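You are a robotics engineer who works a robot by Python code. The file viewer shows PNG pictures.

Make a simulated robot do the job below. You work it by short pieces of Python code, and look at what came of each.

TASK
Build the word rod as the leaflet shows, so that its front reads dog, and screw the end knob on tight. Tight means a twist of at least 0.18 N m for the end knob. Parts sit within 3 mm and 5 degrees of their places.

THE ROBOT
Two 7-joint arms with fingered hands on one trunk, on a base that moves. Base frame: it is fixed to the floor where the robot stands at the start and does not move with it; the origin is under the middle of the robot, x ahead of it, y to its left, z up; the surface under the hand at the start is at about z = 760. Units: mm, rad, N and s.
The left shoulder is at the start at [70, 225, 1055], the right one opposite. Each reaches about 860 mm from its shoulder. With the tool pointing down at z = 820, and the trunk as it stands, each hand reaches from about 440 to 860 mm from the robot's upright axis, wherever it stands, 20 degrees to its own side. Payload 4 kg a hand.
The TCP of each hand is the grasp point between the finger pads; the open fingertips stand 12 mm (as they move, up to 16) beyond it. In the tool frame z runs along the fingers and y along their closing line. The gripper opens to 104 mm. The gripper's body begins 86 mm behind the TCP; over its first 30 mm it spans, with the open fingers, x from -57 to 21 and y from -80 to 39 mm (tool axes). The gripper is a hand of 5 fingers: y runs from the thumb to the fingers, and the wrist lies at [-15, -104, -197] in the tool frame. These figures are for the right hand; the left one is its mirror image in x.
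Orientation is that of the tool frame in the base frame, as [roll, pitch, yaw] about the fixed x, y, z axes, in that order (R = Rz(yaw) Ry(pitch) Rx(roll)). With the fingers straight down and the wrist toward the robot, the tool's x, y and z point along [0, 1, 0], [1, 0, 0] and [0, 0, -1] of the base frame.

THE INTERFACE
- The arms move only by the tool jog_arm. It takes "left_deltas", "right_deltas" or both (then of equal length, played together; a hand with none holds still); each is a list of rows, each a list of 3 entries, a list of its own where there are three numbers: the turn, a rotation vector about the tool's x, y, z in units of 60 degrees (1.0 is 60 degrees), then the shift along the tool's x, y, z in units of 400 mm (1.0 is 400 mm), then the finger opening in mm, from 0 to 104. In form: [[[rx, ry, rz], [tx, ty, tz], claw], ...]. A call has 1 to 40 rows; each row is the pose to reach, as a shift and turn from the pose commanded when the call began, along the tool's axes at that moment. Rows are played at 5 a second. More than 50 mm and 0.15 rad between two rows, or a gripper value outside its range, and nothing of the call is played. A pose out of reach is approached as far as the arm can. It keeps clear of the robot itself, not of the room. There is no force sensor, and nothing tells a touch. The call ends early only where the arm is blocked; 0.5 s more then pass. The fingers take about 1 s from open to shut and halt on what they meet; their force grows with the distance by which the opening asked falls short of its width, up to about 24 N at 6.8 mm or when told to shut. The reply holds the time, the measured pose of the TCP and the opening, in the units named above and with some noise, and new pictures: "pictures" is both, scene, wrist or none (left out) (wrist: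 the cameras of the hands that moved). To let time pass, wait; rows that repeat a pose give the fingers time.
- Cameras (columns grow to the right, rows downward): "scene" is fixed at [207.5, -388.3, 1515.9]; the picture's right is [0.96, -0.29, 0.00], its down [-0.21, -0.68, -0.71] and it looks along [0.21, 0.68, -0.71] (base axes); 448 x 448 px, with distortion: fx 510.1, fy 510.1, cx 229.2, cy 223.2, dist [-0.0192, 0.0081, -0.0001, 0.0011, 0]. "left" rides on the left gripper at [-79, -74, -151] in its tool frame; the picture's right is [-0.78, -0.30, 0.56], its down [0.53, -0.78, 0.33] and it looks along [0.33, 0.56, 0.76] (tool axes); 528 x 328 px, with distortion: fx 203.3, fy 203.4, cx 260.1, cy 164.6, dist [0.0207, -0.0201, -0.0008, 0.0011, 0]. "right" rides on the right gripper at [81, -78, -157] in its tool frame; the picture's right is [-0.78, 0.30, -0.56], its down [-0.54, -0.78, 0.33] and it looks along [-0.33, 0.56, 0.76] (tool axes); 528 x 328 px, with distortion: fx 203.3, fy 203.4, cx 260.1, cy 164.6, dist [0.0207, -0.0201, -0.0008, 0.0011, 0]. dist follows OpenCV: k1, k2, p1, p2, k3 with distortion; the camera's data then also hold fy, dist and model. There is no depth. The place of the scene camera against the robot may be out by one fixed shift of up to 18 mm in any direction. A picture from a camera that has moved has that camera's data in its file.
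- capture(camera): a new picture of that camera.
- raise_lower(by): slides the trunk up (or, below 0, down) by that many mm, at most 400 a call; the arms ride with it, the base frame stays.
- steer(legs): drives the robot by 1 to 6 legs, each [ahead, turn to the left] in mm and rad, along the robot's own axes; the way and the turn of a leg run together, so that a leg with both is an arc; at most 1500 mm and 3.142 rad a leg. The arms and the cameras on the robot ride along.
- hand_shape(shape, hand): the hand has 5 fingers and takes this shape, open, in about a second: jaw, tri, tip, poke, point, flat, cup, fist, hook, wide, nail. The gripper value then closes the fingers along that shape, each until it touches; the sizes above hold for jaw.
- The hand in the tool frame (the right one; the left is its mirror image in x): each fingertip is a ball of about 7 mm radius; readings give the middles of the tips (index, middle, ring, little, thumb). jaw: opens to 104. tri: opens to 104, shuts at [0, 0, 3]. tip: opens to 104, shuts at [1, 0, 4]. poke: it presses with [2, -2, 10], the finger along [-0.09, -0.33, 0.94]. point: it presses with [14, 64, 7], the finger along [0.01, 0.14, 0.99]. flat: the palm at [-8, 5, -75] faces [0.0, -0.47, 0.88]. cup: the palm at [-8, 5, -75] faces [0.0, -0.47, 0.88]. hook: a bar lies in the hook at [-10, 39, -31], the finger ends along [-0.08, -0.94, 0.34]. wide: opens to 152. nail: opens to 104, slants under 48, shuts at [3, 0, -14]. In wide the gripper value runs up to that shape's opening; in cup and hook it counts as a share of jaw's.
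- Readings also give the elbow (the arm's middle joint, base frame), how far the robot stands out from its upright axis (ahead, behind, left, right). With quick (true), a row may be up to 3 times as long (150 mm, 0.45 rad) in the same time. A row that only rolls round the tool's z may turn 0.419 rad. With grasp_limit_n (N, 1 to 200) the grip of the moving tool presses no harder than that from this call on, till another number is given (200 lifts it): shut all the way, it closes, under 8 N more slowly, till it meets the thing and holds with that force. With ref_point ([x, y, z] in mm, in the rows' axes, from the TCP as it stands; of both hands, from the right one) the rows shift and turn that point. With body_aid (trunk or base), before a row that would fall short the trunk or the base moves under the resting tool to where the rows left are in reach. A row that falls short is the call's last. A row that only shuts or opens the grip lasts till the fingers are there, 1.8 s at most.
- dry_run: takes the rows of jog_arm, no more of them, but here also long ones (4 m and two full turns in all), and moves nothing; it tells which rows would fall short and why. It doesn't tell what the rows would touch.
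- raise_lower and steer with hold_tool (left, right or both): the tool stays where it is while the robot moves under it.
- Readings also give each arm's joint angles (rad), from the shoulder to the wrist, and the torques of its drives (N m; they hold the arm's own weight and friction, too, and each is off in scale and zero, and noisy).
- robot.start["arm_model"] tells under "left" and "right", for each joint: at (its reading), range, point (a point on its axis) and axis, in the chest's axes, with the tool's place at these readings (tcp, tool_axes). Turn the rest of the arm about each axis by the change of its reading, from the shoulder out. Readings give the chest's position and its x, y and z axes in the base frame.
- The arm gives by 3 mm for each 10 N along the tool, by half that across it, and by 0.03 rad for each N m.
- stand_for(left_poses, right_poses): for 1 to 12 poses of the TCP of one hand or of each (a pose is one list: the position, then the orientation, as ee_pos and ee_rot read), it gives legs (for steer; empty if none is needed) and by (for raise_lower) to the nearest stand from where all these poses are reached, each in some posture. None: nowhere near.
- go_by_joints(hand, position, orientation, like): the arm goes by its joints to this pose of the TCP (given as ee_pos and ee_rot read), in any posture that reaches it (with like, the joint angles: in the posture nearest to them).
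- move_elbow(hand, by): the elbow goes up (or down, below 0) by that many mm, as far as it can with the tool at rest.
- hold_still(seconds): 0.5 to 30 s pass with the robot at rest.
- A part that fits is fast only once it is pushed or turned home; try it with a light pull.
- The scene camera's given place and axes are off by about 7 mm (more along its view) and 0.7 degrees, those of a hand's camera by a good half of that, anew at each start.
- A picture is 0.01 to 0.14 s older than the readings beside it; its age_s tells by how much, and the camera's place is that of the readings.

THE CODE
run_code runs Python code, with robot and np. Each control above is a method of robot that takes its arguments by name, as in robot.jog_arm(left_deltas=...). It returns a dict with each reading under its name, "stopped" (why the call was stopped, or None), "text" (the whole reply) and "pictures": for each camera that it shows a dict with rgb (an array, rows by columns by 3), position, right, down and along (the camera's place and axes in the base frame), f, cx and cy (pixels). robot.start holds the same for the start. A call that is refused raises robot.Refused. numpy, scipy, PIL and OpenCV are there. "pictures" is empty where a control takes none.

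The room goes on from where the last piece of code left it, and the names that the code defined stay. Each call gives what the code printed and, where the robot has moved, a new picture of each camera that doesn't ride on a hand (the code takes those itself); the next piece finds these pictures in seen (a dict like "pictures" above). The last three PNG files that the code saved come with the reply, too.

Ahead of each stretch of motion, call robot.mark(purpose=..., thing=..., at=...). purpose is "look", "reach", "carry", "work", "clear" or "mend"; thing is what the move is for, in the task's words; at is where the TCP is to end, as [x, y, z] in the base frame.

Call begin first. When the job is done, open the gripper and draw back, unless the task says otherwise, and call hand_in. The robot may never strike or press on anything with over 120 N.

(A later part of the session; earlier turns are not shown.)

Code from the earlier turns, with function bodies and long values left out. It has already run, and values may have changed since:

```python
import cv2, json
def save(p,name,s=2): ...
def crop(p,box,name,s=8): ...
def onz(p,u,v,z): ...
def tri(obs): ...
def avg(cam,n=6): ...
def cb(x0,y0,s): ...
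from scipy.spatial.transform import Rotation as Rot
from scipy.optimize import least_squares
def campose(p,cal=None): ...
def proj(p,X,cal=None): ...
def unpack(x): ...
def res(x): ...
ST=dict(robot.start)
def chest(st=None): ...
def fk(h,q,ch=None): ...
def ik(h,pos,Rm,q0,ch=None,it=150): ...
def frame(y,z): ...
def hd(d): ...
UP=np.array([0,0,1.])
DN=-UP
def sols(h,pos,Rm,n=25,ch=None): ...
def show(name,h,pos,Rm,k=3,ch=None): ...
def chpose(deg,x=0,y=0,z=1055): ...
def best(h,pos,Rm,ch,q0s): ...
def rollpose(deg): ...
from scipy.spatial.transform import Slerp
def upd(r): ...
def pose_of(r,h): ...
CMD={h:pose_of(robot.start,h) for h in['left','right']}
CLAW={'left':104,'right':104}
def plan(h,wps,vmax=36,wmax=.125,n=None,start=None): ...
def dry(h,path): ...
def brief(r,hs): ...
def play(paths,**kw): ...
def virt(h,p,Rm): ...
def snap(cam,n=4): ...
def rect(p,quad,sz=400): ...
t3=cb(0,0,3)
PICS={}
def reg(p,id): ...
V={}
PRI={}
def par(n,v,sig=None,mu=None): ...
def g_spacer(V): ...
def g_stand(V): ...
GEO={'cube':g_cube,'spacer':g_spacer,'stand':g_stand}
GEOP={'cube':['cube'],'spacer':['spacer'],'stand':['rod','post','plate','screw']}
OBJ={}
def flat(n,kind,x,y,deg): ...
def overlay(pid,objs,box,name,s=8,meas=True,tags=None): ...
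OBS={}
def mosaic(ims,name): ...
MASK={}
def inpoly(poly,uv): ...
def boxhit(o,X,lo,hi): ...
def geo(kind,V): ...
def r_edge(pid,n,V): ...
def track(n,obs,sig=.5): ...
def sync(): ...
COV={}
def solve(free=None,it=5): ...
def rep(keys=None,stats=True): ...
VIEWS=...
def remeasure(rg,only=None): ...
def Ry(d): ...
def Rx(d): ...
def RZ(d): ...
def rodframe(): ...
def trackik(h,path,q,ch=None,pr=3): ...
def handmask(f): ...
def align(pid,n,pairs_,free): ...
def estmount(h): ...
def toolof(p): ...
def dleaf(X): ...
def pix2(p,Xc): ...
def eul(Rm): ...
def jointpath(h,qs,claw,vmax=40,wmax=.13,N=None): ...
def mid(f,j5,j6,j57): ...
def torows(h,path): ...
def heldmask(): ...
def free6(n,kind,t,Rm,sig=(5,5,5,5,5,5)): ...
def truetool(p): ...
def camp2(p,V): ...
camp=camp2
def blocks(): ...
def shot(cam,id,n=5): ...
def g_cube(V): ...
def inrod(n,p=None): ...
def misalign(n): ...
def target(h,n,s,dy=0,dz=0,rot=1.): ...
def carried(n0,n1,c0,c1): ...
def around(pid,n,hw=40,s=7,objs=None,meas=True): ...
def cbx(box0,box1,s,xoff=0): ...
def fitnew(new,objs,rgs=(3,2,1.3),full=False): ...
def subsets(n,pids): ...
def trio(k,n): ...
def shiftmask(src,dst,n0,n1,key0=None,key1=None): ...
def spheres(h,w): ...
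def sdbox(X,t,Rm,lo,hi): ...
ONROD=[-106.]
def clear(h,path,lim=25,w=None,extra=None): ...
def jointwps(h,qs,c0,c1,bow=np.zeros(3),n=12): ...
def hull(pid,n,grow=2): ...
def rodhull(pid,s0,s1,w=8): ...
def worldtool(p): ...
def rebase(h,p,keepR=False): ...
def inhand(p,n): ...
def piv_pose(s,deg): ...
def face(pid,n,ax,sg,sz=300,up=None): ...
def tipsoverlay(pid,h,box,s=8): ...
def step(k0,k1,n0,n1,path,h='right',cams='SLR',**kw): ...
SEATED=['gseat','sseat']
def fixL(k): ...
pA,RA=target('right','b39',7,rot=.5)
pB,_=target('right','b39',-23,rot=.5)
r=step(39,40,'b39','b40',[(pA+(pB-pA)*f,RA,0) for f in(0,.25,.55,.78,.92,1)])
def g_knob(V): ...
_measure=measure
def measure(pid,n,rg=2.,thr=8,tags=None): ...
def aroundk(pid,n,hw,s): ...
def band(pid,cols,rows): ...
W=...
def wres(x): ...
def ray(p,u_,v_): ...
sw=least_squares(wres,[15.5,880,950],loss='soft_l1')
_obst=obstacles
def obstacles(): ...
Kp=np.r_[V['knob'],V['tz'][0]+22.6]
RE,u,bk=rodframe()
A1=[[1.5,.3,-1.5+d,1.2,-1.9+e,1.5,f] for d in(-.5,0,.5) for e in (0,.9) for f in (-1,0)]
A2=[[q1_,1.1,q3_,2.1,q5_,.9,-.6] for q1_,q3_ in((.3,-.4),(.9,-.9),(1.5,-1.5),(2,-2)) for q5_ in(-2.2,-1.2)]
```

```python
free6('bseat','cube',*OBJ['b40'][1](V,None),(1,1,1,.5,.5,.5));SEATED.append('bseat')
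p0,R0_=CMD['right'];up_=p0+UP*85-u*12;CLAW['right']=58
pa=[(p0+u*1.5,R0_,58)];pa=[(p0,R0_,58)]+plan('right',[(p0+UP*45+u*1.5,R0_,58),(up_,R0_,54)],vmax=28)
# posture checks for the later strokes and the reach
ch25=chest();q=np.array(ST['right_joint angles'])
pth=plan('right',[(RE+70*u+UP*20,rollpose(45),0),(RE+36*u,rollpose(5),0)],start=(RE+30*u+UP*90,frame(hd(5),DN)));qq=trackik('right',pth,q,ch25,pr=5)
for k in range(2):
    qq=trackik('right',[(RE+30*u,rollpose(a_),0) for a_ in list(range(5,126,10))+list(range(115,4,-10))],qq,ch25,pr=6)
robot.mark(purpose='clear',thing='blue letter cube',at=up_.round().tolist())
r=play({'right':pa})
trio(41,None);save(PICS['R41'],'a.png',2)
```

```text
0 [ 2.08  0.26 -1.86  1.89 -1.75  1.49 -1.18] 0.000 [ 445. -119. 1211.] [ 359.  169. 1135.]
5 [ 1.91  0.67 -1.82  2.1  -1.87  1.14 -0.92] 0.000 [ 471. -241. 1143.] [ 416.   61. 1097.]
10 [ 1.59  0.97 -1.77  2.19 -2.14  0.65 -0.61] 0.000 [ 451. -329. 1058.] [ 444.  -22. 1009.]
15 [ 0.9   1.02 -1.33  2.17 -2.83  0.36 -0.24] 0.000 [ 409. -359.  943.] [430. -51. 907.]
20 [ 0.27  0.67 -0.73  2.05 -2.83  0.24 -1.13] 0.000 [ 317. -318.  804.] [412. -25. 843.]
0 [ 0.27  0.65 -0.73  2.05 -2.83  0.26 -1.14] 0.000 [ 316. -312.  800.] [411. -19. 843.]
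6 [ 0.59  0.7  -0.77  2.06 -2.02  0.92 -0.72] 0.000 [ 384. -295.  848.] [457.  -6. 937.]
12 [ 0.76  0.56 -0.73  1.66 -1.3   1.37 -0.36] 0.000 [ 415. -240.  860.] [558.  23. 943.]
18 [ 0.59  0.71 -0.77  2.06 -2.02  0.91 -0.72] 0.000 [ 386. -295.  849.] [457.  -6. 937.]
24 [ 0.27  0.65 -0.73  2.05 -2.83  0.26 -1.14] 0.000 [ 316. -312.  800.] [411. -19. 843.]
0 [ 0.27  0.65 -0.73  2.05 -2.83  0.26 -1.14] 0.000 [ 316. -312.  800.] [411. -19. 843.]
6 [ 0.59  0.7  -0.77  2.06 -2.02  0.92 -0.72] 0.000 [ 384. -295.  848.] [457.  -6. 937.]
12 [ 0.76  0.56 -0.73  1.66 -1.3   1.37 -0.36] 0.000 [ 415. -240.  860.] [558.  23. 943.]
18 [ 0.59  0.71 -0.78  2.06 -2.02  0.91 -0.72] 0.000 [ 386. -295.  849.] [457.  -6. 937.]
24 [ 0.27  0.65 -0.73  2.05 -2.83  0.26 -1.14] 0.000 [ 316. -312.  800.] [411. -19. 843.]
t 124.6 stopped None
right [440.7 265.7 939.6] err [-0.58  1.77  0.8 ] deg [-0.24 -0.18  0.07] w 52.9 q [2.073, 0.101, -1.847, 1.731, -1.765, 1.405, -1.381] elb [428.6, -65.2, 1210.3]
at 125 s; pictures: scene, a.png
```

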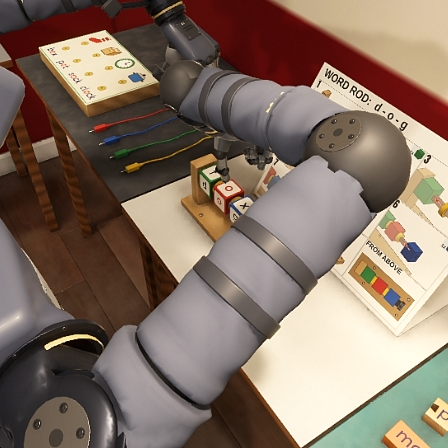

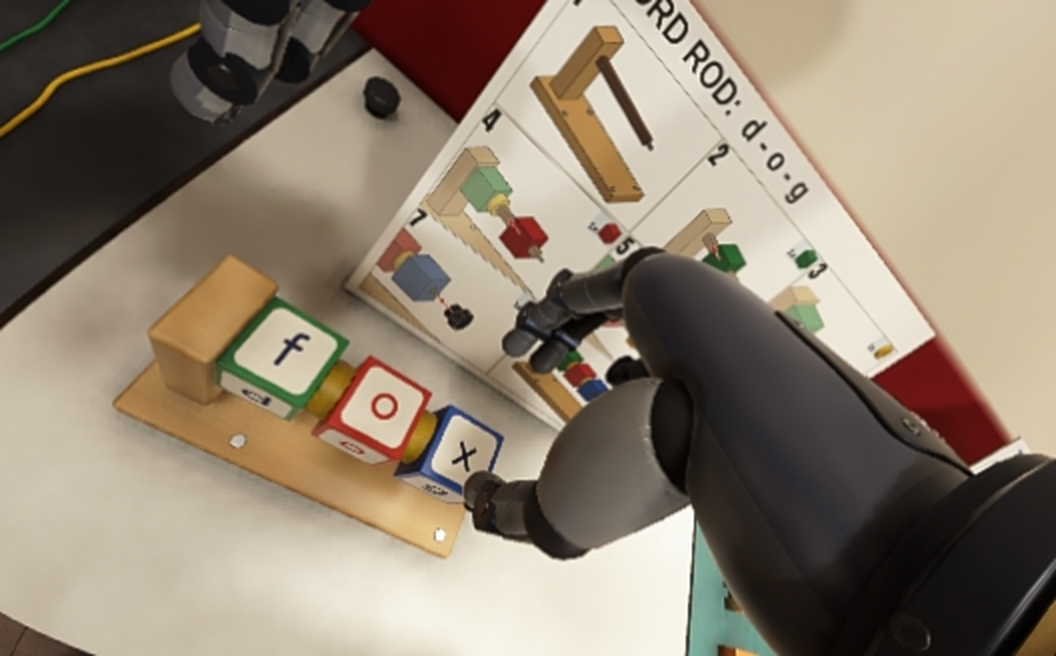

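```python
robot.mark(purpose='reach',thing='end knob',at=Kp.round().tolist())
r=upd(robot.steer(legs=[[0,0.70]],hold_tool='right'));print(r['text'])
par('odo2',V['odo1'],[2,2,4]);ODO='odo2'
R42=shot('right','R42');S42=shot('scene','S42')
overlay('R42',['stand','gseat','rseat','bseat','knob'],(0,0,528,328),'a.png',3);
```

```text
time_s: 131.0
left_ee_pos: [27.8, 585.5, 988.7]
left_ee_rot: [-3.141, 0.002, 1.312]
left_gripper_width: 55.1
left_shape: tri
left_fingertips: [[-8.4, 33.8, 4.1], [8.4, 35.3, 4.0], [25.1, -7.9, -55.0], [35.9, -7.6, -62.2], [0.2, -35.2, 2.4]]
left_joint angles: [1.902, 0.941, -1.663, 1.503, 2.229, -1.314, -0.831]
left_joint torques: [14.18, -2.91, 7.41, -1.52, 0.63, 0.47, -0.03]
left_elbow: [-317.8, 450.4, 1123.3]
right_ee_pos: [442.1, 264.2, 940.2]
right_ee_rot: [3.128, 0.017, 1.872]
right_gripper_width: 52.9
right_shape: tri
right_fingertips: [[8.3, 34.0, 3.6], [-8.2, 34.6, 3.5], [-25.0, -6.7, -55.3], [-36.9, -7.4, -61.8], [0.6, -34.6, 2.8]]
right_joint angles: [2.323, 0.998, -2.112, 2.337, -1.791, 1.71, -1.114]
right_joint torques: [10.57, -5.26, 5.58, -2.6, -0.76, 0.36, 0.11]
right_elbow: [540.4, -16.9, 1181.8]
trunk travel left (down, up): [-553.0, 387.0]
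robot x, y, heading: [1.7, -1.9, 1.129]
stands out: [606.0, 270.0, 548.0, 566.0]
chest position: [0.1, -0.2, 1057.7]
chest axes: [[0.4292, 0.9032, -0.0002], [-0.9032, 0.4292, 0.0001], [0.0002, 0.0002, 1.0]]
at 131 s; pictures: scene, a.png
```

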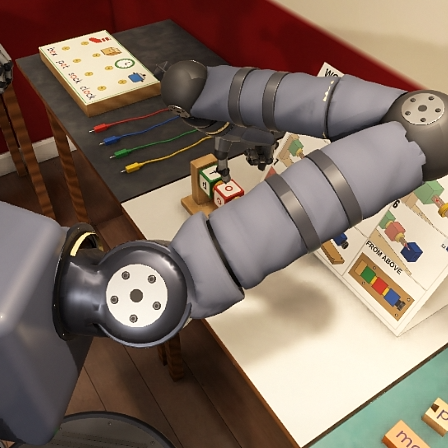

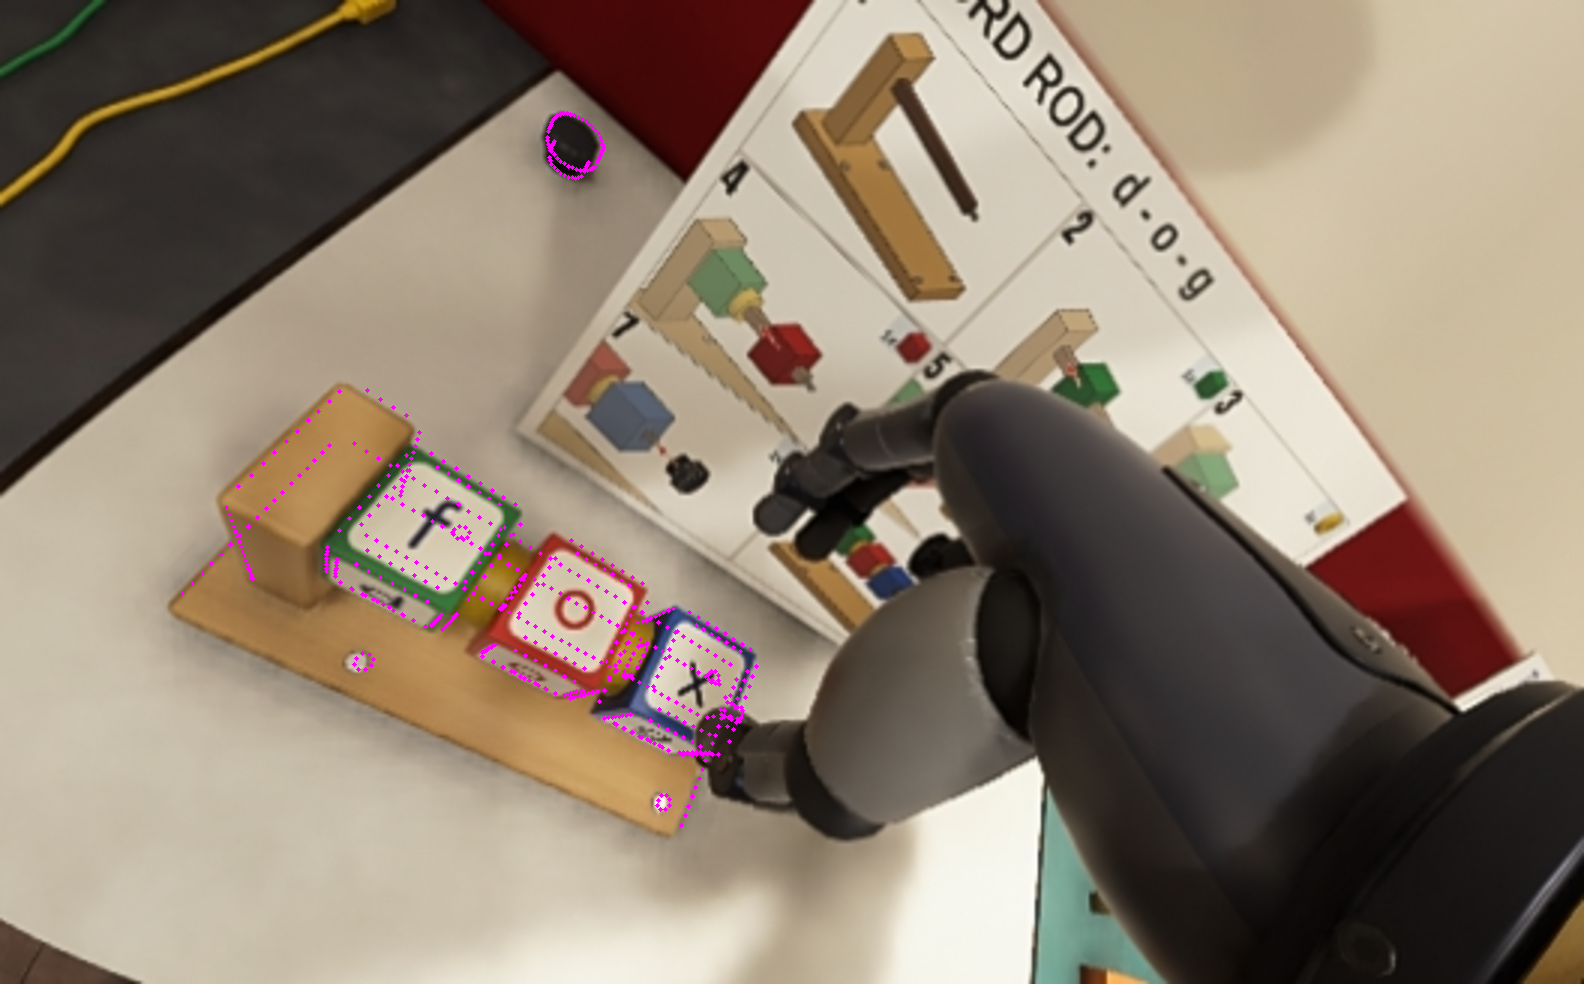

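```python
MASK['R42']=[[t3(*q) for q in[(745,510),(780,445),(840,395),(960,365),(1584,670),(1584,984),(1150,984),(1020,770),(870,850),(700,800),(688,730),(720,700),(790,715),(820,600),(800,570)]]]
MASK['R42','stand']=[hull('R42',x,2) for x in SEATED];MASK['R42','gseat']=[hull('R42','sseat',0)];MASK['R42','rseat']=[hull('R42','sseat2',0)];MASK['R42','bseat']=[hull('R42','rseat',0),hull('R42','sseat2',0)]
VIEWS['R42']=['stand','gseat','rseat','bseat','knob']
for rg in(3,2,1.3): remeasure(rg,['R42']);solve(['pp_R42','odo2','bseat','knob'],3)
print(V['odo2'],V['knob'],misalign('bseat')[:2]);rebase('right',R42)
Kp=np.r_[V['knob'],V['tz'][0]+22.6];Rk=frame(hd(4),DN)
def armclear(h,path,q,ch=None):
    ob=obstacles();out={}
    for i,(p,Rm,c_) in enumerate(path):
        q,e,pp=ik(h,p,Rm,q,ch);X=np.array([pp[3]+(pp[5]-pp[3])*f for f in np.linspace(0,1,6)]);rad=np.linspace(62,48,6)
        for n,bx in ob.items():
            d=(sdbox(X,*bx)-rad).min()
            if d<out.get(n,(70,))[0]: out[n]=(round(float(d),1),i)
    print('arm clearance',out,'q',q);return q
wps=[(np.array([485,430,935.]),frame(hd(10),DN),52),(np.array([600,515,895.]),Rk,52),(Kp+UP*48,Rk,52)]
pa=plan('right',wps,vmax=36);print(len(pa));o=clear('right',pa,lim=50);armclear('right',pa+[(Kp,Rk,52)],np.array(ST['right_joint angles']));d=dry('right',pa+[(Kp,Rk,52)])
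if 'every row' in d['text'] and min([v[0] for v in o.values()]+[99])>15:
    r=play({'right':pa});R43=shot('right','R43');overlay('R43',['knob'],(0,0,528,328),'a.png',3)
```

```text
[ 0.73 -0.39 -0.75] [674.53 513.66] (array([-19.35,   0.3 ,  -1.15]), array([1.08, 0.  , 0.34]))
rebase [1.1  0.25 0.51] [-0.03  0.02 -0.05]
14
clearance {'post': (49.0, 'row', 4, 'sph', 14), 'leaflet': (36.0, 'row', 13, 'sph', 19), 'wall': (25.8, 'row', 13, 'sph', 4)}
arm clearance {'leaflet': (30.9, 14)} q [ 1.57  0.34 -2.1   0.51 -1.76  1.13 -1.75]
every row is in reach
right fingertips at the last pose, as now bent (base frame): [[707.0, 525.0, 780.0], [708.0, 508.0, 780.0], [668.0, 488.0, 839.0], [668.0, 477.0, 846.0], [640.0, 511.0, 781.0]]
t 134.2 stopped None
right [674.1 512.6 833.6] err [-0.43 -1.06  1.85] deg [ 0.12 -0.14 -0.04] w 52.9 q [1.67, 0.387, -2.079, 0.602, -1.773, 1.208, -1.751] elb [465.9, 201.9, 1080.0]
at 134 s; pictures: scene, a.png
```

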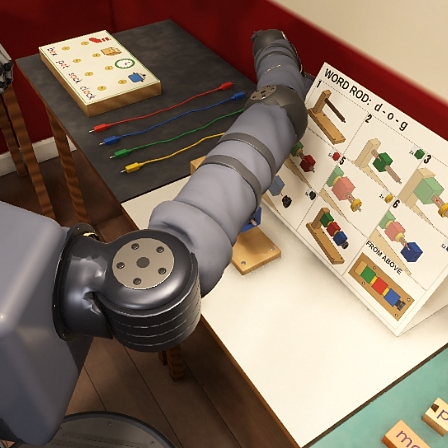

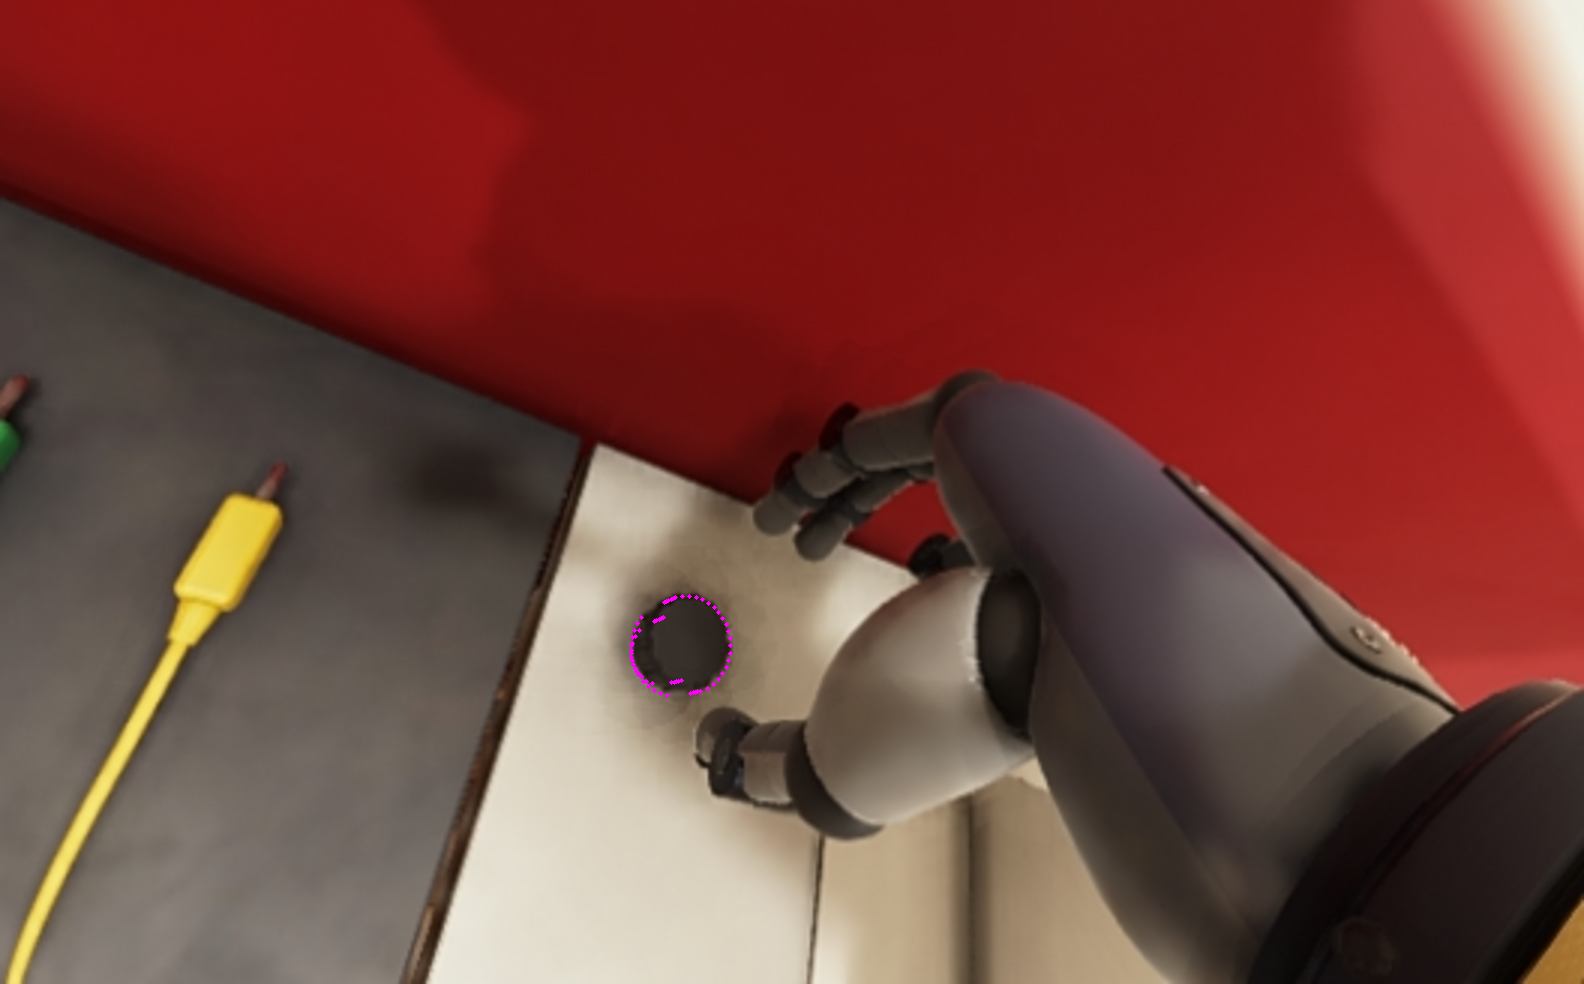

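```python
VIEWS['R43']=['knob'];MASK['R43']=MASK['R42'];fitnew(['R43'],[],(2,1.3));t,Rm=worldtool(R43);print(t-CMD['right'][0])
gk=Kp-(t-CMD['right'][0])*.6-Rk[:,1]*.3
r=play({'right':plan('right',[(gk,Rk,52)],vmax=15)})
R44=shot('right','R44');VIEWS['R44']=['knob'];MASK['R44']=MASK['R42'];fitnew(['R44'],[],(2,1.3))
t,Rm=worldtool(R44);print('head centre in tool',Rm.T@(np.r_[V['knob'],V['tz'][0]+18.8]-t),r['right_fingertips'])
overlay('R44',['knob'],(200,140,330,280),'a.png',6);
```

```text
{'R43/knob': (39, 0.3)}
[ 1.2  -2.37  1.77]
t 135.6 stopped None
right [673.  515.7 783.1] err [-0.51  0.64  0.41] deg [ 0.13 -0.25 -0.04] w 52.9 q [1.571, 0.347, -2.079, 0.524, -1.784, 1.138, -1.733] elb [454.9, 210.0, 1046.9]
{'R44/knob': (31, 0.34)}
head centre in tool [-0.37  0.29  2.87] [[8.3, 34.0, 3.6], [-8.2, 34.6, 3.5], [-25.0, -6.7, -55.3], [-36.9, -7.4, -61.8], [0.6, -34.6, 2.8]]
at 136 s; pictures: scene, a.png
```

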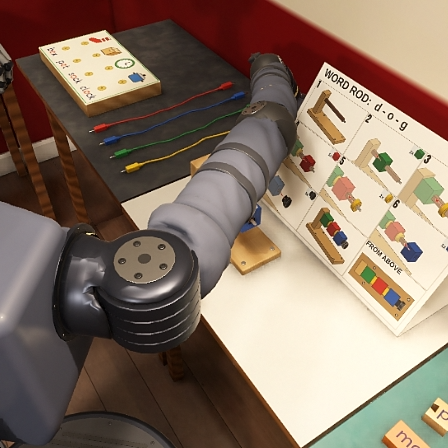

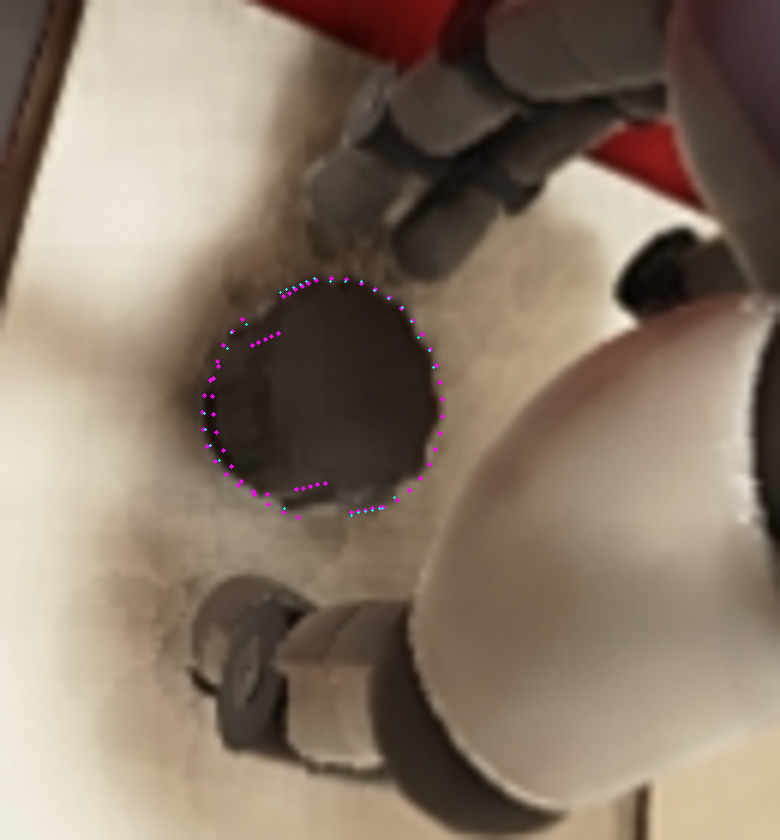

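```python
r=play({'right':[(gk,Rk,0)]},grasp_limit_n=16);print(r['right_fingertips'])
R45=shot('right','R45')
robot.mark(purpose='carry',thing='end knob',at=(RE+34*u).round().tolist())
r=play({'right':[(gk+UP*z-Rk[:,1]*z*z/150,Rk,0) for z in(3,10,22,36,46)]});print(r['right_fingertips'])
R46=shot('right','R46');mosaic([overlay('R45',[],(200,140,330,280),None,5),overlay('R46',[],(200,140,330,280),None,5)],'a.png')
for deg in(0,8,16,24):
    ch=chpose(deg);print('base',deg)
    qq=ik('right',RE+45*u+UP*85,frame(hd(10),DN),[2.05,.1,-1.85,1.75,-1.8,1.4,-1.3],ch)[0]
    pth=plan('right',[(RE+70*u+UP*20,rollpose(45),0),(RE+36*u,rollpose(10),0)],start=(RE+45*u+UP*85,frame(hd(10),DN)));qq=trackik('right',pth,qq,ch,pr=30)
    qq=trackik('right',[(RE+30*u,rollpose(a_),0) for a_ in list(range(10,126,5))+list(range(120,9,-5))],qq,ch,pr=8)
```

```text
t 137.1 stopped None
right [673.5 514.4 782.4] err [-0.01 -0.66 -0.29] deg [ 0.25 -0.25 -0.04] w 26.1 q [1.571, 0.349, -2.08, 0.527, -1.784, 1.136, -1.73] elb [454.9, 210.0, 1046.9]
[[8.6, 18.3, 4.2], [-9.0, 18.5, 3.4], [-23.8, -6.6, -56.7], [-36.1, -8.4, -64.4], [-0.5, -23.3, 3.0]]
t 138.6 stopped None
right [660.  513.5 827.1] err [ 0.56 -0.57 -1.59] deg [ 0.25 -0.25 -0.04] w 24.4 q [1.677, 0.398, -2.084, 0.679, -1.796, 1.22, -1.682] elb [467.6, 196.7, 1077.4]
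[[9.6, 16.7, 3.4], [-9.0, 18.5, 3.4], [-25.0, -4.6, -64.7], [-36.5, -5.6, -71.4], [-0.5, -23.3, 3.0]]
base 0
0 [ 2.01 -0.15 -1.75  1.57 -1.77  1.31 -1.51] 0.000 [ 364. -157. 1191.] [ 365.  147. 1130.]
20 [ 0.84  0.34 -1.34  1.73 -2.67  0.18 -1.  ] 0.000 [ 310. -318.  847.] [412. -25. 852.]
0 [ 0.84  0.33 -1.33  1.72 -2.68  0.19 -1.01] 0.000 [ 309. -313.  845.] [411. -19. 852.]
8 [ 1.18  0.33 -1.53  1.73 -1.94  0.45 -0.81] 0.000 [ 365. -313.  935.] [436. -12. 919.]
16 [ 1.25  0.23 -1.46  1.49 -1.24  0.87 -0.85] 0.000 [ 380. -281.  955.] [498.   6. 953.]
24 [ 1.25  0.11 -1.41  1.2  -0.93  1.21 -0.71] 0.000 [ 384. -242.  955.] [550.  21. 947.]
32 [ 1.25  0.26 -1.49  1.57 -1.36  0.74 -0.87] 0.000 [ 378. -292.  956.] [480.   1. 949.]
40 [ 1.14  0.34 -1.53  1.75 -2.2   0.37 -0.75] 0.000 [ 359. -317.  923.] [426. -15. 904.]
46 [ 0.85  0.33 -1.35  1.72 -2.75  0.18 -0.92] 0.000 [ 312. -314.  849.] [411. -19. 852.]
base 8
0 [ 2.03  0.01 -1.79  1.7  -1.78  1.34 -1.42] 0.000 [ 392. -154. 1198.] [ 365.  147. 1130.]
20 [ 0.73  0.49 -1.21  1.85 -2.83  0.23 -0.89] 0.000 [ 324. -322.  837.] [412. -25. 852.]
0 [ 0.73  0.47 -1.21  1.84 -2.83  0.24 -0.9 ] 0.000 [ 323. -317.  834.] [411. -19. 852.]
8 [ 1.07  0.5  -1.41  1.86 -2.1   0.52 -0.7 ] 0.000 [ 382. -317.  916.] [436. -12. 919.]
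16 [ 1.18  0.42 -1.37  1.64 -1.35  0.86 -0.73] 0.000 [ 402. -289.  942.] [498.   6. 953.]
24 [ 1.19  0.32 -1.33  1.39 -1.01  1.16 -0.62] 0.000 [ 408. -255.  940.] [550.  21. 947.]
32 [ 1.18  0.45 -1.4   1.72 -1.49  0.75 -0.75] 0.000 [ 400. -299.  943.] [480.   1. 949.]
40 [ 1.03  0.51 -1.41  1.88 -2.34  0.45 -0.67] 0.000 [ 374. -321.  904.] [426. -15. 904.]
46 [ 0.73  0.47 -1.21  1.84 -2.83  0.24 -0.9 ] 0.000 [ 323. -317.  834.] [411. -19. 852.]
base 16
0 [ 2.06  0.16 -1.83  1.82 -1.78  1.38 -1.33] 0.000 [ 420. -149. 1204.] [ 365.  147. 1130.]
20 [ 0.55  0.61 -1.02  1.96 -2.83  0.28 -0.95] 0.000 [ 328. -322.  822.] [412. -25. 852.]
0 [ 0.55  0.59 -1.01  1.96 -2.83  0.29 -0.97] 0.000 [ 327. -316.  818.] [411. -19. 852.]
8 [ 0.83  0.64 -1.13  1.98 -2.19  0.66 -0.74] 0.000 [ 380. -314.  874.] [436. -12. 919.]
16 [ 0.96  0.57 -1.09  1.78 -1.55  0.98 -0.63] 0.000 [ 406. -286.  898.] [498.   6. 953.]
24 [ 1.    0.47 -1.07  1.55 -1.19  1.23 -0.49] 0.000 [ 415. -255.  900.] [550.  21. 947.]
32 [ 0.95  0.59 -1.12  1.85 -1.68  0.89 -0.66] 0.000 [ 402. -295.  897.] [480.   1. 949.]
40 [ 0.78  0.64 -1.13  2.   -2.37  0.57 -0.76] 0.000 [ 372. -318.  866.] [426. -15. 904.]
46 [ 0.55  0.59 -1.01  1.96 -2.83  0.29 -0.96] 0.000 [ 327. -316.  819.] [411. -19. 852.]
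base 24
0 [ 2.09  0.32 -1.87  1.95 -1.78  1.43 -1.25] 0.000 [ 447. -142. 1208.] [ 365.  147. 1130.]
20 [ 0.34  0.7  -0.79  2.07 -2.83  0.31 -1.01] 0.000 [ 328. -321.  813.] [412. -25. 852.]
0 [ 0.34  0.68 -0.78  2.07 -2.83  0.32 -1.02] 0.000 [ 328. -315.  809.] [411. -19. 852.]
8 [ 0.58  0.74 -0.85  2.1  -2.24  0.74 -0.76] 0.000 [ 379. -309.  850.] [436. -12. 919.]
16 [ 0.75  0.68 -0.83  1.91 -1.65  1.07 -0.57] 0.000 [ 409. -280.  869.] [498.   6. 953.]
24 [ 0.81  0.6  -0.81  1.69 -1.3   1.29 -0.4 ] 0.000 [ 420. -251.  871.] [550.  21. 947.]
32 [ 0.72  0.71 -0.84  1.98 -1.78  0.99 -0.62] 0.000 [ 404. -289.  867.] [480.   1. 949.]
40 [ 0.53  0.74 -0.86  2.11 -2.4   0.64 -0.8 ] 0.000 [ 370. -314.  844.] [426. -15. 904.]
46 [ 0.34  0.68 -0.78  2.07 -2.83  0.32 -1.02] 0.000 [ 328. -315.  809.] [411. -19. 852.]
at 139 s; pictures: scene, a.png
```

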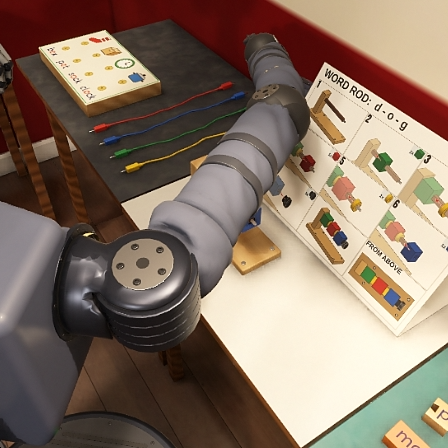

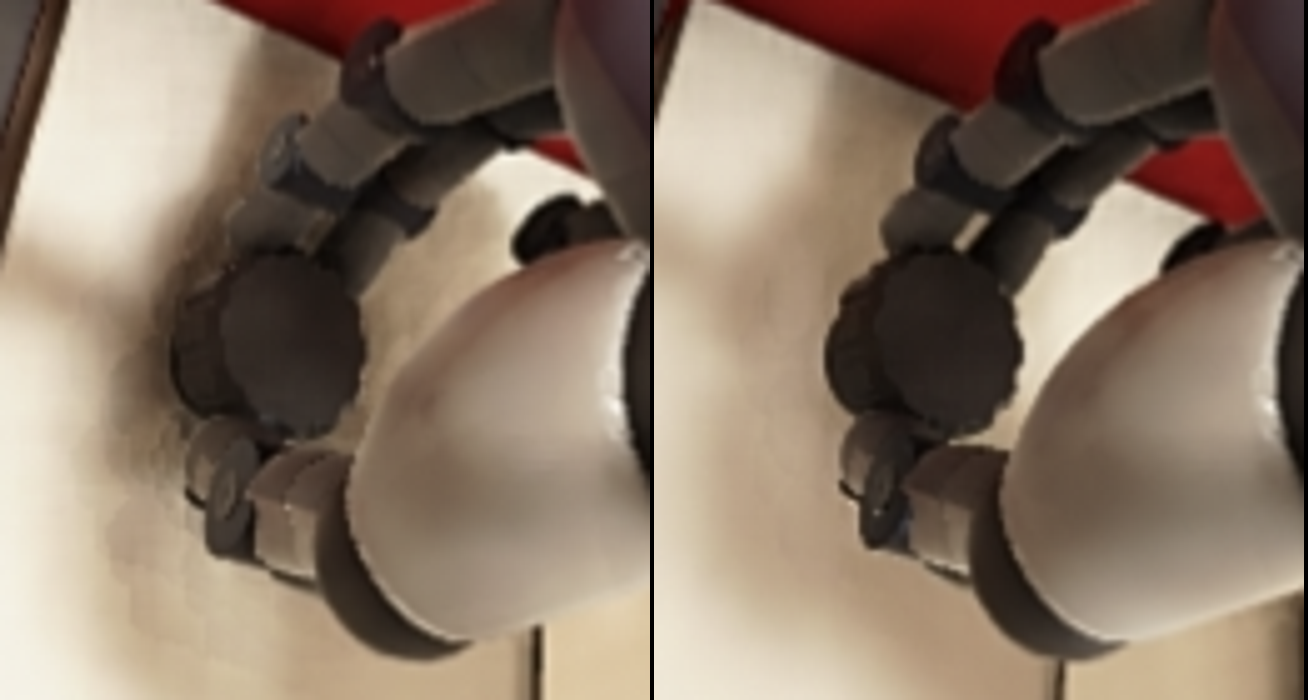

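```python
t,Rm=worldtool(R46);free6('k46','knob',t+Rm@[-.5,-1.5,21.7],Rm@Rx(180))
f5=cbx(200,140,5,654)
KMASK=[[f5(*q) for q in[(875,250),(880,190),(920,110),(1000,20),(1100,-60),(2200,400),(2200,1100),(1500,1100),(1100,680),(960,600),(860,555),(832,470),(850,415),(900,405),(950,440),(1005,445),(1040,370),(1090,290),(1060,250),(1015,305),(985,262),(940,240),(905,260)]]]
MASK['R46']=KMASK;VIEWS['R46']=['k46'];fitnew(['R46'],['k46'],(2.5,2,1.3));th,Rh=inhand(R46,'k46');print(th,Rh[:,2])
hold=np.array([468,222,935.])
wps=[(np.array([590,512,890.]),Rk,0),(np.array([490,425,935.]),Rk,0),(hold,frame(hd(8),DN),0)]
pa=plan('right',wps,vmax=36);o=clear('right',pa,lim=45,w=28,extra=[[0,0,10,22]]);armclear('right',pa,np.array(ST['right_joint angles']));d=dry('right',pa)
if 'every row' in d['text'] and min([v[0] for v in o.values()]+[99])>15:
    r=play({'right':pa})
    r=upd(robot.steer(legs=[[0,-0.815]],hold_tool='right'));print(r['text'])
    par('odo3',V['odo1'],[2,2,4]);ODO='odo3';trio(47,None)
    overlay('R47',['stand','bseat'],(0,0,528,328),'a.png',2);overlay('L47',['stand','bseat'],(0,0,528,328),'b.png',2)
```

```text
{'R46/k46': (28, 0.16)}
[ 0.5  -4.32 19.8 ] [-0.04  0.09 -0.99]
clearance {'table': (43.0, 'row', 0, 'sph', 23), 'leaflet': (41.2, 'row', 2, 'sph', 13), 'parts': (33.4, 'row', 13, 'sph', 23)}
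arm clearance {'leaflet': (64.9, 0)} q [ 2.35  1.16 -2.13  2.39 -1.8   1.81 -1.07]
every row is in reach
right fingertips at the last pose, as now bent (base frame): [[483.0, 233.0, 931.0], [487.0, 216.0, 931.0], [466.0, 197.0, 1000.0], [467.0, 185.0, 1006.0], [444.0, 219.0, 932.0]]
t 142.1 stopped None
right [465.7 220.9 935.6] err [-2.3 -1.1  0.6] deg [ 0.09  0.16 -0.08] w 24.4 q [2.375, 1.147, -2.149, 2.391, -1.791, 1.805, -1.054] elb [548.6, -57.5, 1157.9]
time_s: 149.5
left_ee_pos: [437.6, 389.0, 989.2]
left_ee_rot: [3.141, 0.005, 0.512]
left_gripper_width: 55.1
left_shape: tri
left_fingertips: [[-8.4, 33.8, 4.1], [8.4, 35.3, 4.0], [25.1, -7.9, -55.0], [35.9, -7.6, -62.2], [0.2, -35.2, 2.4]]
left_joint angles: [1.883, 0.942, -1.639, 1.504, 2.215, -1.321, -0.824]
left_joint torques: [14.11, -2.11, 7.41, -1.35, 0.54, 0.54, 0.01]
left_elbow: [101.1, 543.8, 1122.7]
right_ee_pos: [462.1, 230.1, 936.4]
right_ee_rot: [3.142, 0.001, 1.725]
right_gripper_width: 23.7
right_shape: tri
right_fingertips: [[9.6, 16.7, 3.4], [-8.8, 17.9, 4.9], [-25.0, -3.9, -65.1], [-36.5, -5.6, -71.4], [-0.4, -23.1, 3.0]]
right_joint angles: [2.049, 0.066, -1.843, 1.693, -1.759, 1.417, -1.33]
right_joint torques: [16.79, 1.82, 6.44, -3.26, -0.77, 0.3, 0.14]
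right_elbow: [418.2, -96.6, 1206.8]
trunk travel left (down, up): [-554.0, 386.0]
robot x, y, heading: [2.2, -3.1, 0.329]
stands out: [606.0, 270.0, 548.0, 308.0]
chest position: [-0.3, 0.8, 1058.0]
chest axes: [[0.9463, 0.3232, -0.0002], [-0.3232, 0.9463, -0.0001], [0.0002, 0.0002, 1.0]]
at 150 s; pictures: scene, a.png, b.png
```

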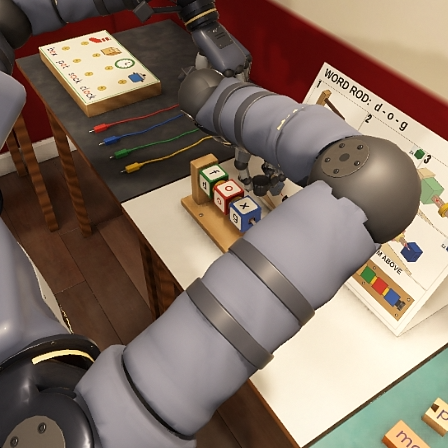

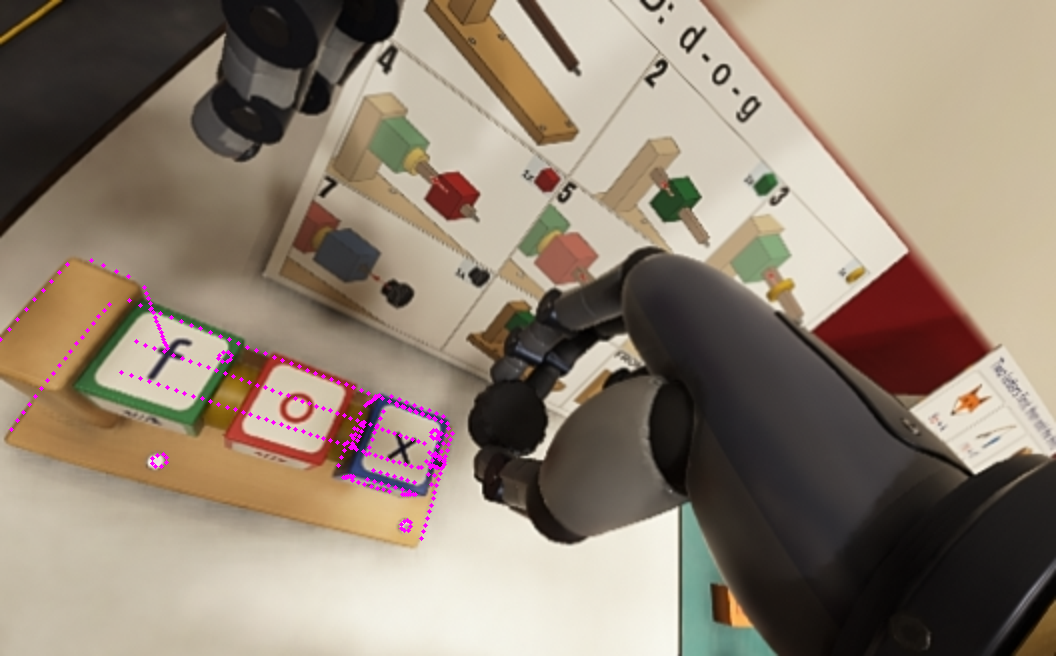

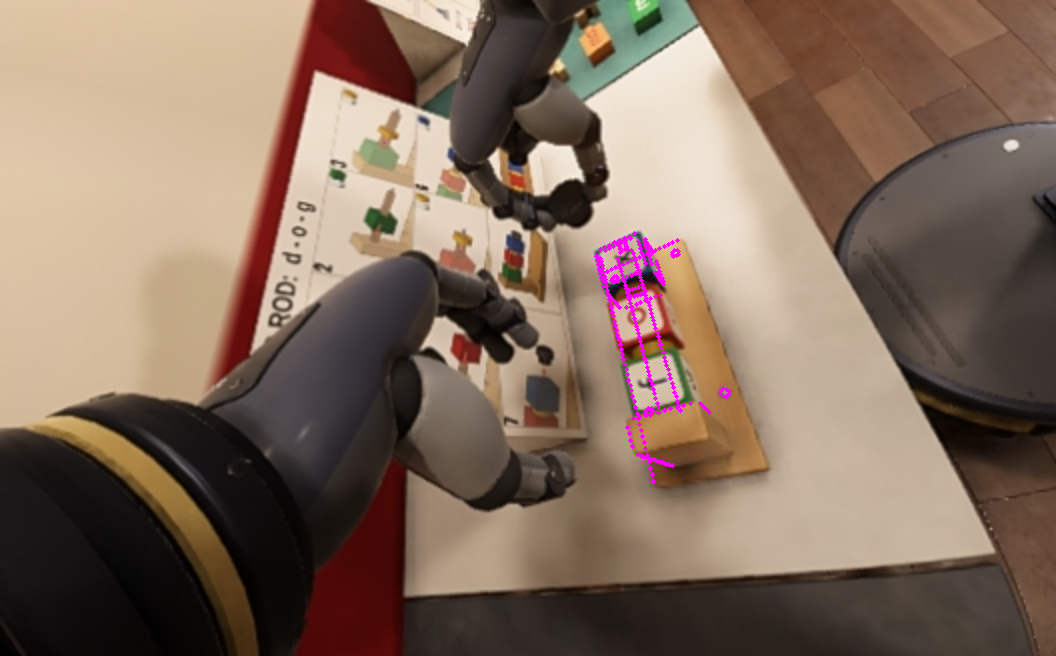

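```python
def seatmasks(pid,extra=[]):
    ok=lambda x:np.min(hull(pid,x,1))>-400
    MASK[pid,'stand']=[hull(pid,x,2) for x in SEATED+extra if ok(x)]
    o=camp(PICS[pid],V)[0];dist={x:np.linalg.norm(OBJ[x][1](V,None)[0]-o) for x in SEATED+extra}
    for x in SEATED: MASK[pid,x]=[hull(pid,y,.5) for y in dist if dist[y]<dist[x] and ok(y)]
LHAND=MASK['L31'][1]
MASK['R47']=KMASK;MASK['L47']=[LHAND]
for pid in['R47','L47']: seatmasks(pid);VIEWS[pid]=['stand','gseat','rseat','bseat']
VIEWS['S47']=['gseat','rseat','bseat'];seatmasks('S47')
for rg in(3,2,1.3): remeasure(rg,['R47','L47','S47']);solve(['pp_R47','pp_L47','odo3','bseat'],3)
print(V['odo3'],[misalign(x)[0] for x in['gseat','rseat','bseat']])
R47=PICS['R47'];t,Rm=worldtool(R47);free6('k47','knob',t+Rm@[-.5,-1.5,21.7],Rm@Rx(180))
mosaic([aroundk('S47','k47',20,10),aroundk('L47','k47',22,10),aroundk('R47','k47',32,8)],'a.png')
```

```text
[ 0.77 -0.09  0.55] [array([-127.5 ,    0.34,   -0.35]), array([-73.53,  -0.33,  -0.32]), array([-19.8 ,  -0.15,  -0.47])]
S47 [239, 165, 279, 205] 10
L47 [263, 81, 307, 125] 10
R47 [217, 176, 281, 240] 8
at 150 s; pictures: a.png
```

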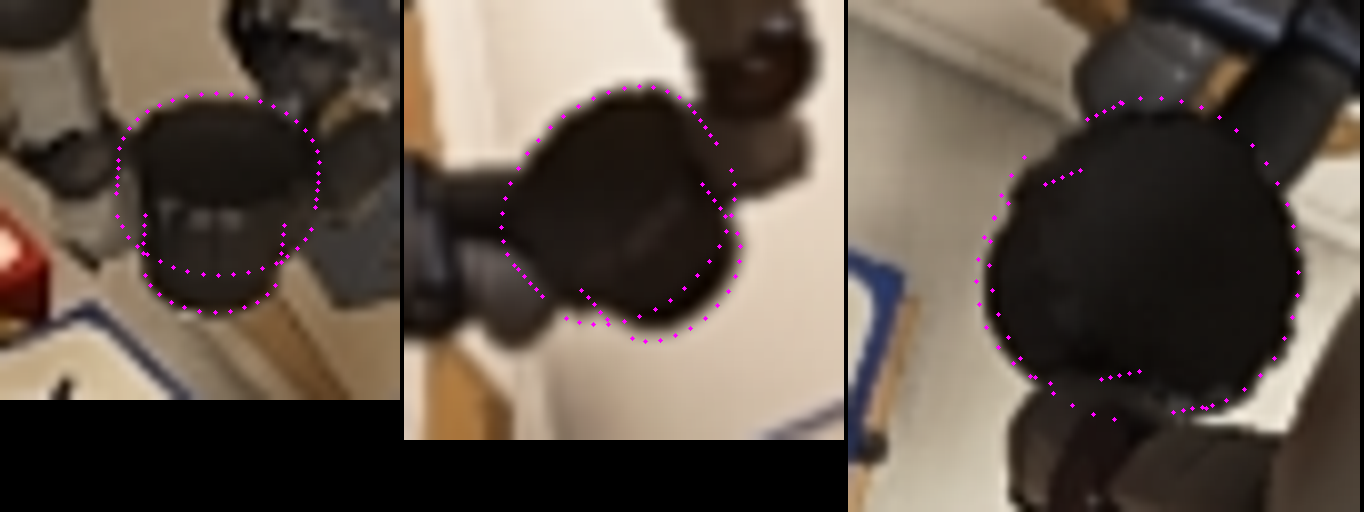

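```python
f1=cbx(239,165,10);f2=cbx(263,81,10,404)
MASK['S47','k47']=[[f1(*q) for q in[(0,100),(125,120),(135,240),(60,300)]],[f1(*q) for q in[(260,0),(400,0),(400,320),(330,310),(300,230),(310,130),(260,105)]]]
MASK['L47','k47']=[[f2(*q) for q in[(404,150),(520,165),(515,240),(565,290),(530,360),(404,350)]],[f2(*q) for q in[(660,0),(830,0),(820,200),(735,205),(700,150),(685,90)]]]
for pid in['S47','L47','R47']: VIEWS[pid].append('k47');seatmasks(pid,['k47'])
PRI['knobd']=(np.array([16.5,12.5,11.5,12.5,1.]),np.array([1,1,1,1,.4]))
for rg in(2.5,2,1.3): remeasure(rg,['S47','L47','R47','R46']);solve(['k47','k46','knobd','knob','pp_R47','pp_L47'],3)
th,Rh=inhand(R47,'k47');print(V['knobd'],th,Rh[:,2],COV['k47'])
mosaic([aroundk('S47','k47',20,10),aroundk('L47','k47',22,10),aroundk('R47','k47',32,8)],'a.png')
rebase('right',R47)
```

```text
[16.89 12.31 11.7  12.62  1.65] [-1.36 -1.94 21.63] [-0.01  0.   -1.  ] [1.08 1.06 1.72 0.29 0.28 0.19]
S47 [240, 166, 280, 206] 10
L47 [263, 81, 307, 125] 10
R47 [218, 177, 282, 241] 8
rebase [-4.5   7.7   0.41] [-0.01  0.05  0.9 ]
at 150 s; pictures: a.png
```

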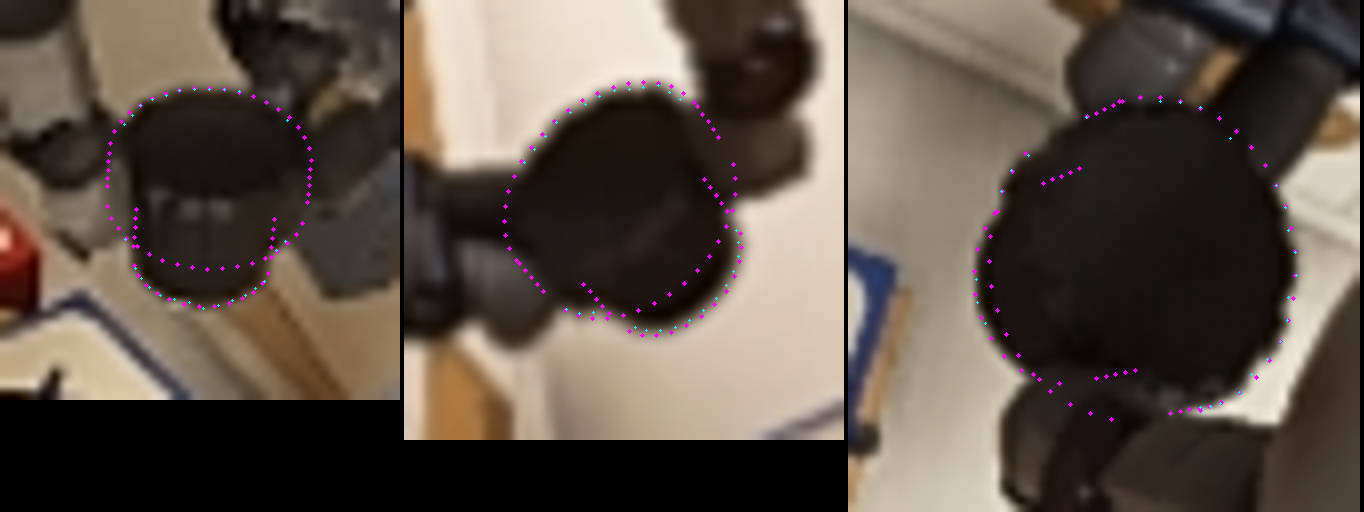

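```python
RE,u,bk=rodframe();thk=th.copy()
def kpose(s,rl,claw=0,off=np.zeros(3)):
    Rm=rollpose(rl);return RE+u*s+off-Rm@thk,Rm,claw
pE=kpose(18,14);sl=Slerp([0,1],Rot.from_matrix([CMD['right'][1],pE[1]]))
wps=[(RE+u*52+UP*58+bk*5,sl(.33).as_matrix(),0),(pE[0]+u*22+UP*12,sl(.85).as_matrix(),0),pE]
pa=plan('right',wps,vmax=24);print(len(pa));q=np.array(ST['right_joint angles'])
o=clear('right',pa[:-3],lim=40,w=28,extra=[[0,0,8,19]]);qq=armclear('right',pa,q);trackik('right',pa,q,pr=4);d=dry('right',pa+[kpose(10,a_) for a_ in range(20,125,15)])
armclear('right',[kpose(10,a_) for a_ in list(range(15,125,8))+list(range(120,10,-8))],qq)
```

```text
15
clearance {'parts': (33.0, 'row', 8, 'sph', 23), 'rod': (22.2, 'row', 11, 'sph', 23)}
arm clearance {'table': (38.1, 14)} q [ 0.54  0.68 -0.99  2.01 -2.83  0.31 -0.86]
0 [ 2.04  0.1  -1.84  1.72 -1.77  1.4  -1.31] 0.000 [ 423. -107. 1204.] [ 365.  190. 1131.]
4 [ 1.91  0.5  -1.84  2.06 -2.06  1.08 -1.03] 0.000 [ 453. -233. 1152.] [ 396.   66. 1086.]
8 [ 1.58  0.78 -1.78  2.17 -2.53  0.72 -0.71] 0.000 [ 445. -315. 1056.] [ 416.  -11. 1000.]
12 [ 0.7   0.78 -1.12  2.07 -2.82  0.39 -0.8 ] 0.000 [ 366. -345.  875.] [421. -39. 888.]
14 [ 0.54  0.68 -0.99  2.01 -2.83  0.31 -0.86] 0.000 [ 340. -328.  835.] [416. -28. 860.]
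every row is in reach
right fingertips at the last pose, as now bent (base frame): [[459.0, 203.0, 828.0], [442.0, 198.0, 833.0], [454.0, 130.0, 859.0], [445.0, 121.0, 864.0], [464.0, 203.0, 869.0]]
arm clearance {'table': (37.8, 0)} q [ 0.57  0.67 -1.02  2.01 -2.83  0.34 -0.82]
at 150 s; pictures: scene
```

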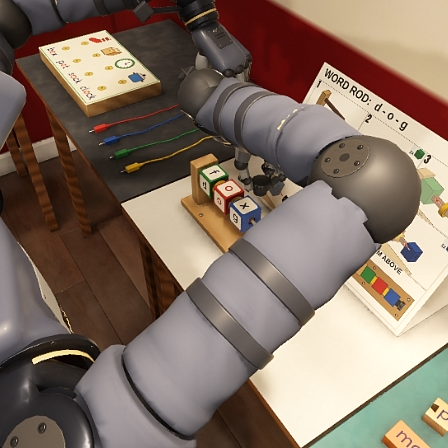

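```python
pa=plan('right',wps,vmax=20,wmax=.1)
r=play({'right':pa});print(r['right_fingertips'],r['right_joint torques'])
trio(48,None);R48=PICS['R48'];V['pp_L48'][:]=V['pp_L47']
t,Rm=worldtool(R48);free6('k48','knob',t+Rm@thk,Rm@Rh)
mosaic([aroundk('S48','k48',24,10),aroundk('L48','k48',24,10),aroundk('R48','k48',34,7)],'a.png');overlay('R48',['stand','bseat'],(0,0,528,328),'b.png',2);
```

```text
t 153.6 stopped None
right [460.8 190.5 850.6] err [-1.73 -0.49  1.13] deg [ 0.11 -0.06  0.01] w 23.7 q [0.536, 0.684, -0.993, 2.016, -2.843, 0.314, -0.852] elb [341.7, -324.6, 837.5]
[[9.6, 16.7, 3.4], [-8.1, 18.4, 3.4], [-25.0, -3.9, -65.1], [-36.5, -5.6, -71.4], [-0.4, -23.1, 3.0]] [11.58, 2.27, 6.26, 4.09, -0.4, -0.87, 0.08]
S48 [236, 206, 284, 254] 10
L48 [284, 88, 332, 136] 10
R48 [216, 175, 284, 243] 7
at 154 s; pictures: scene, a.png, b.png
```

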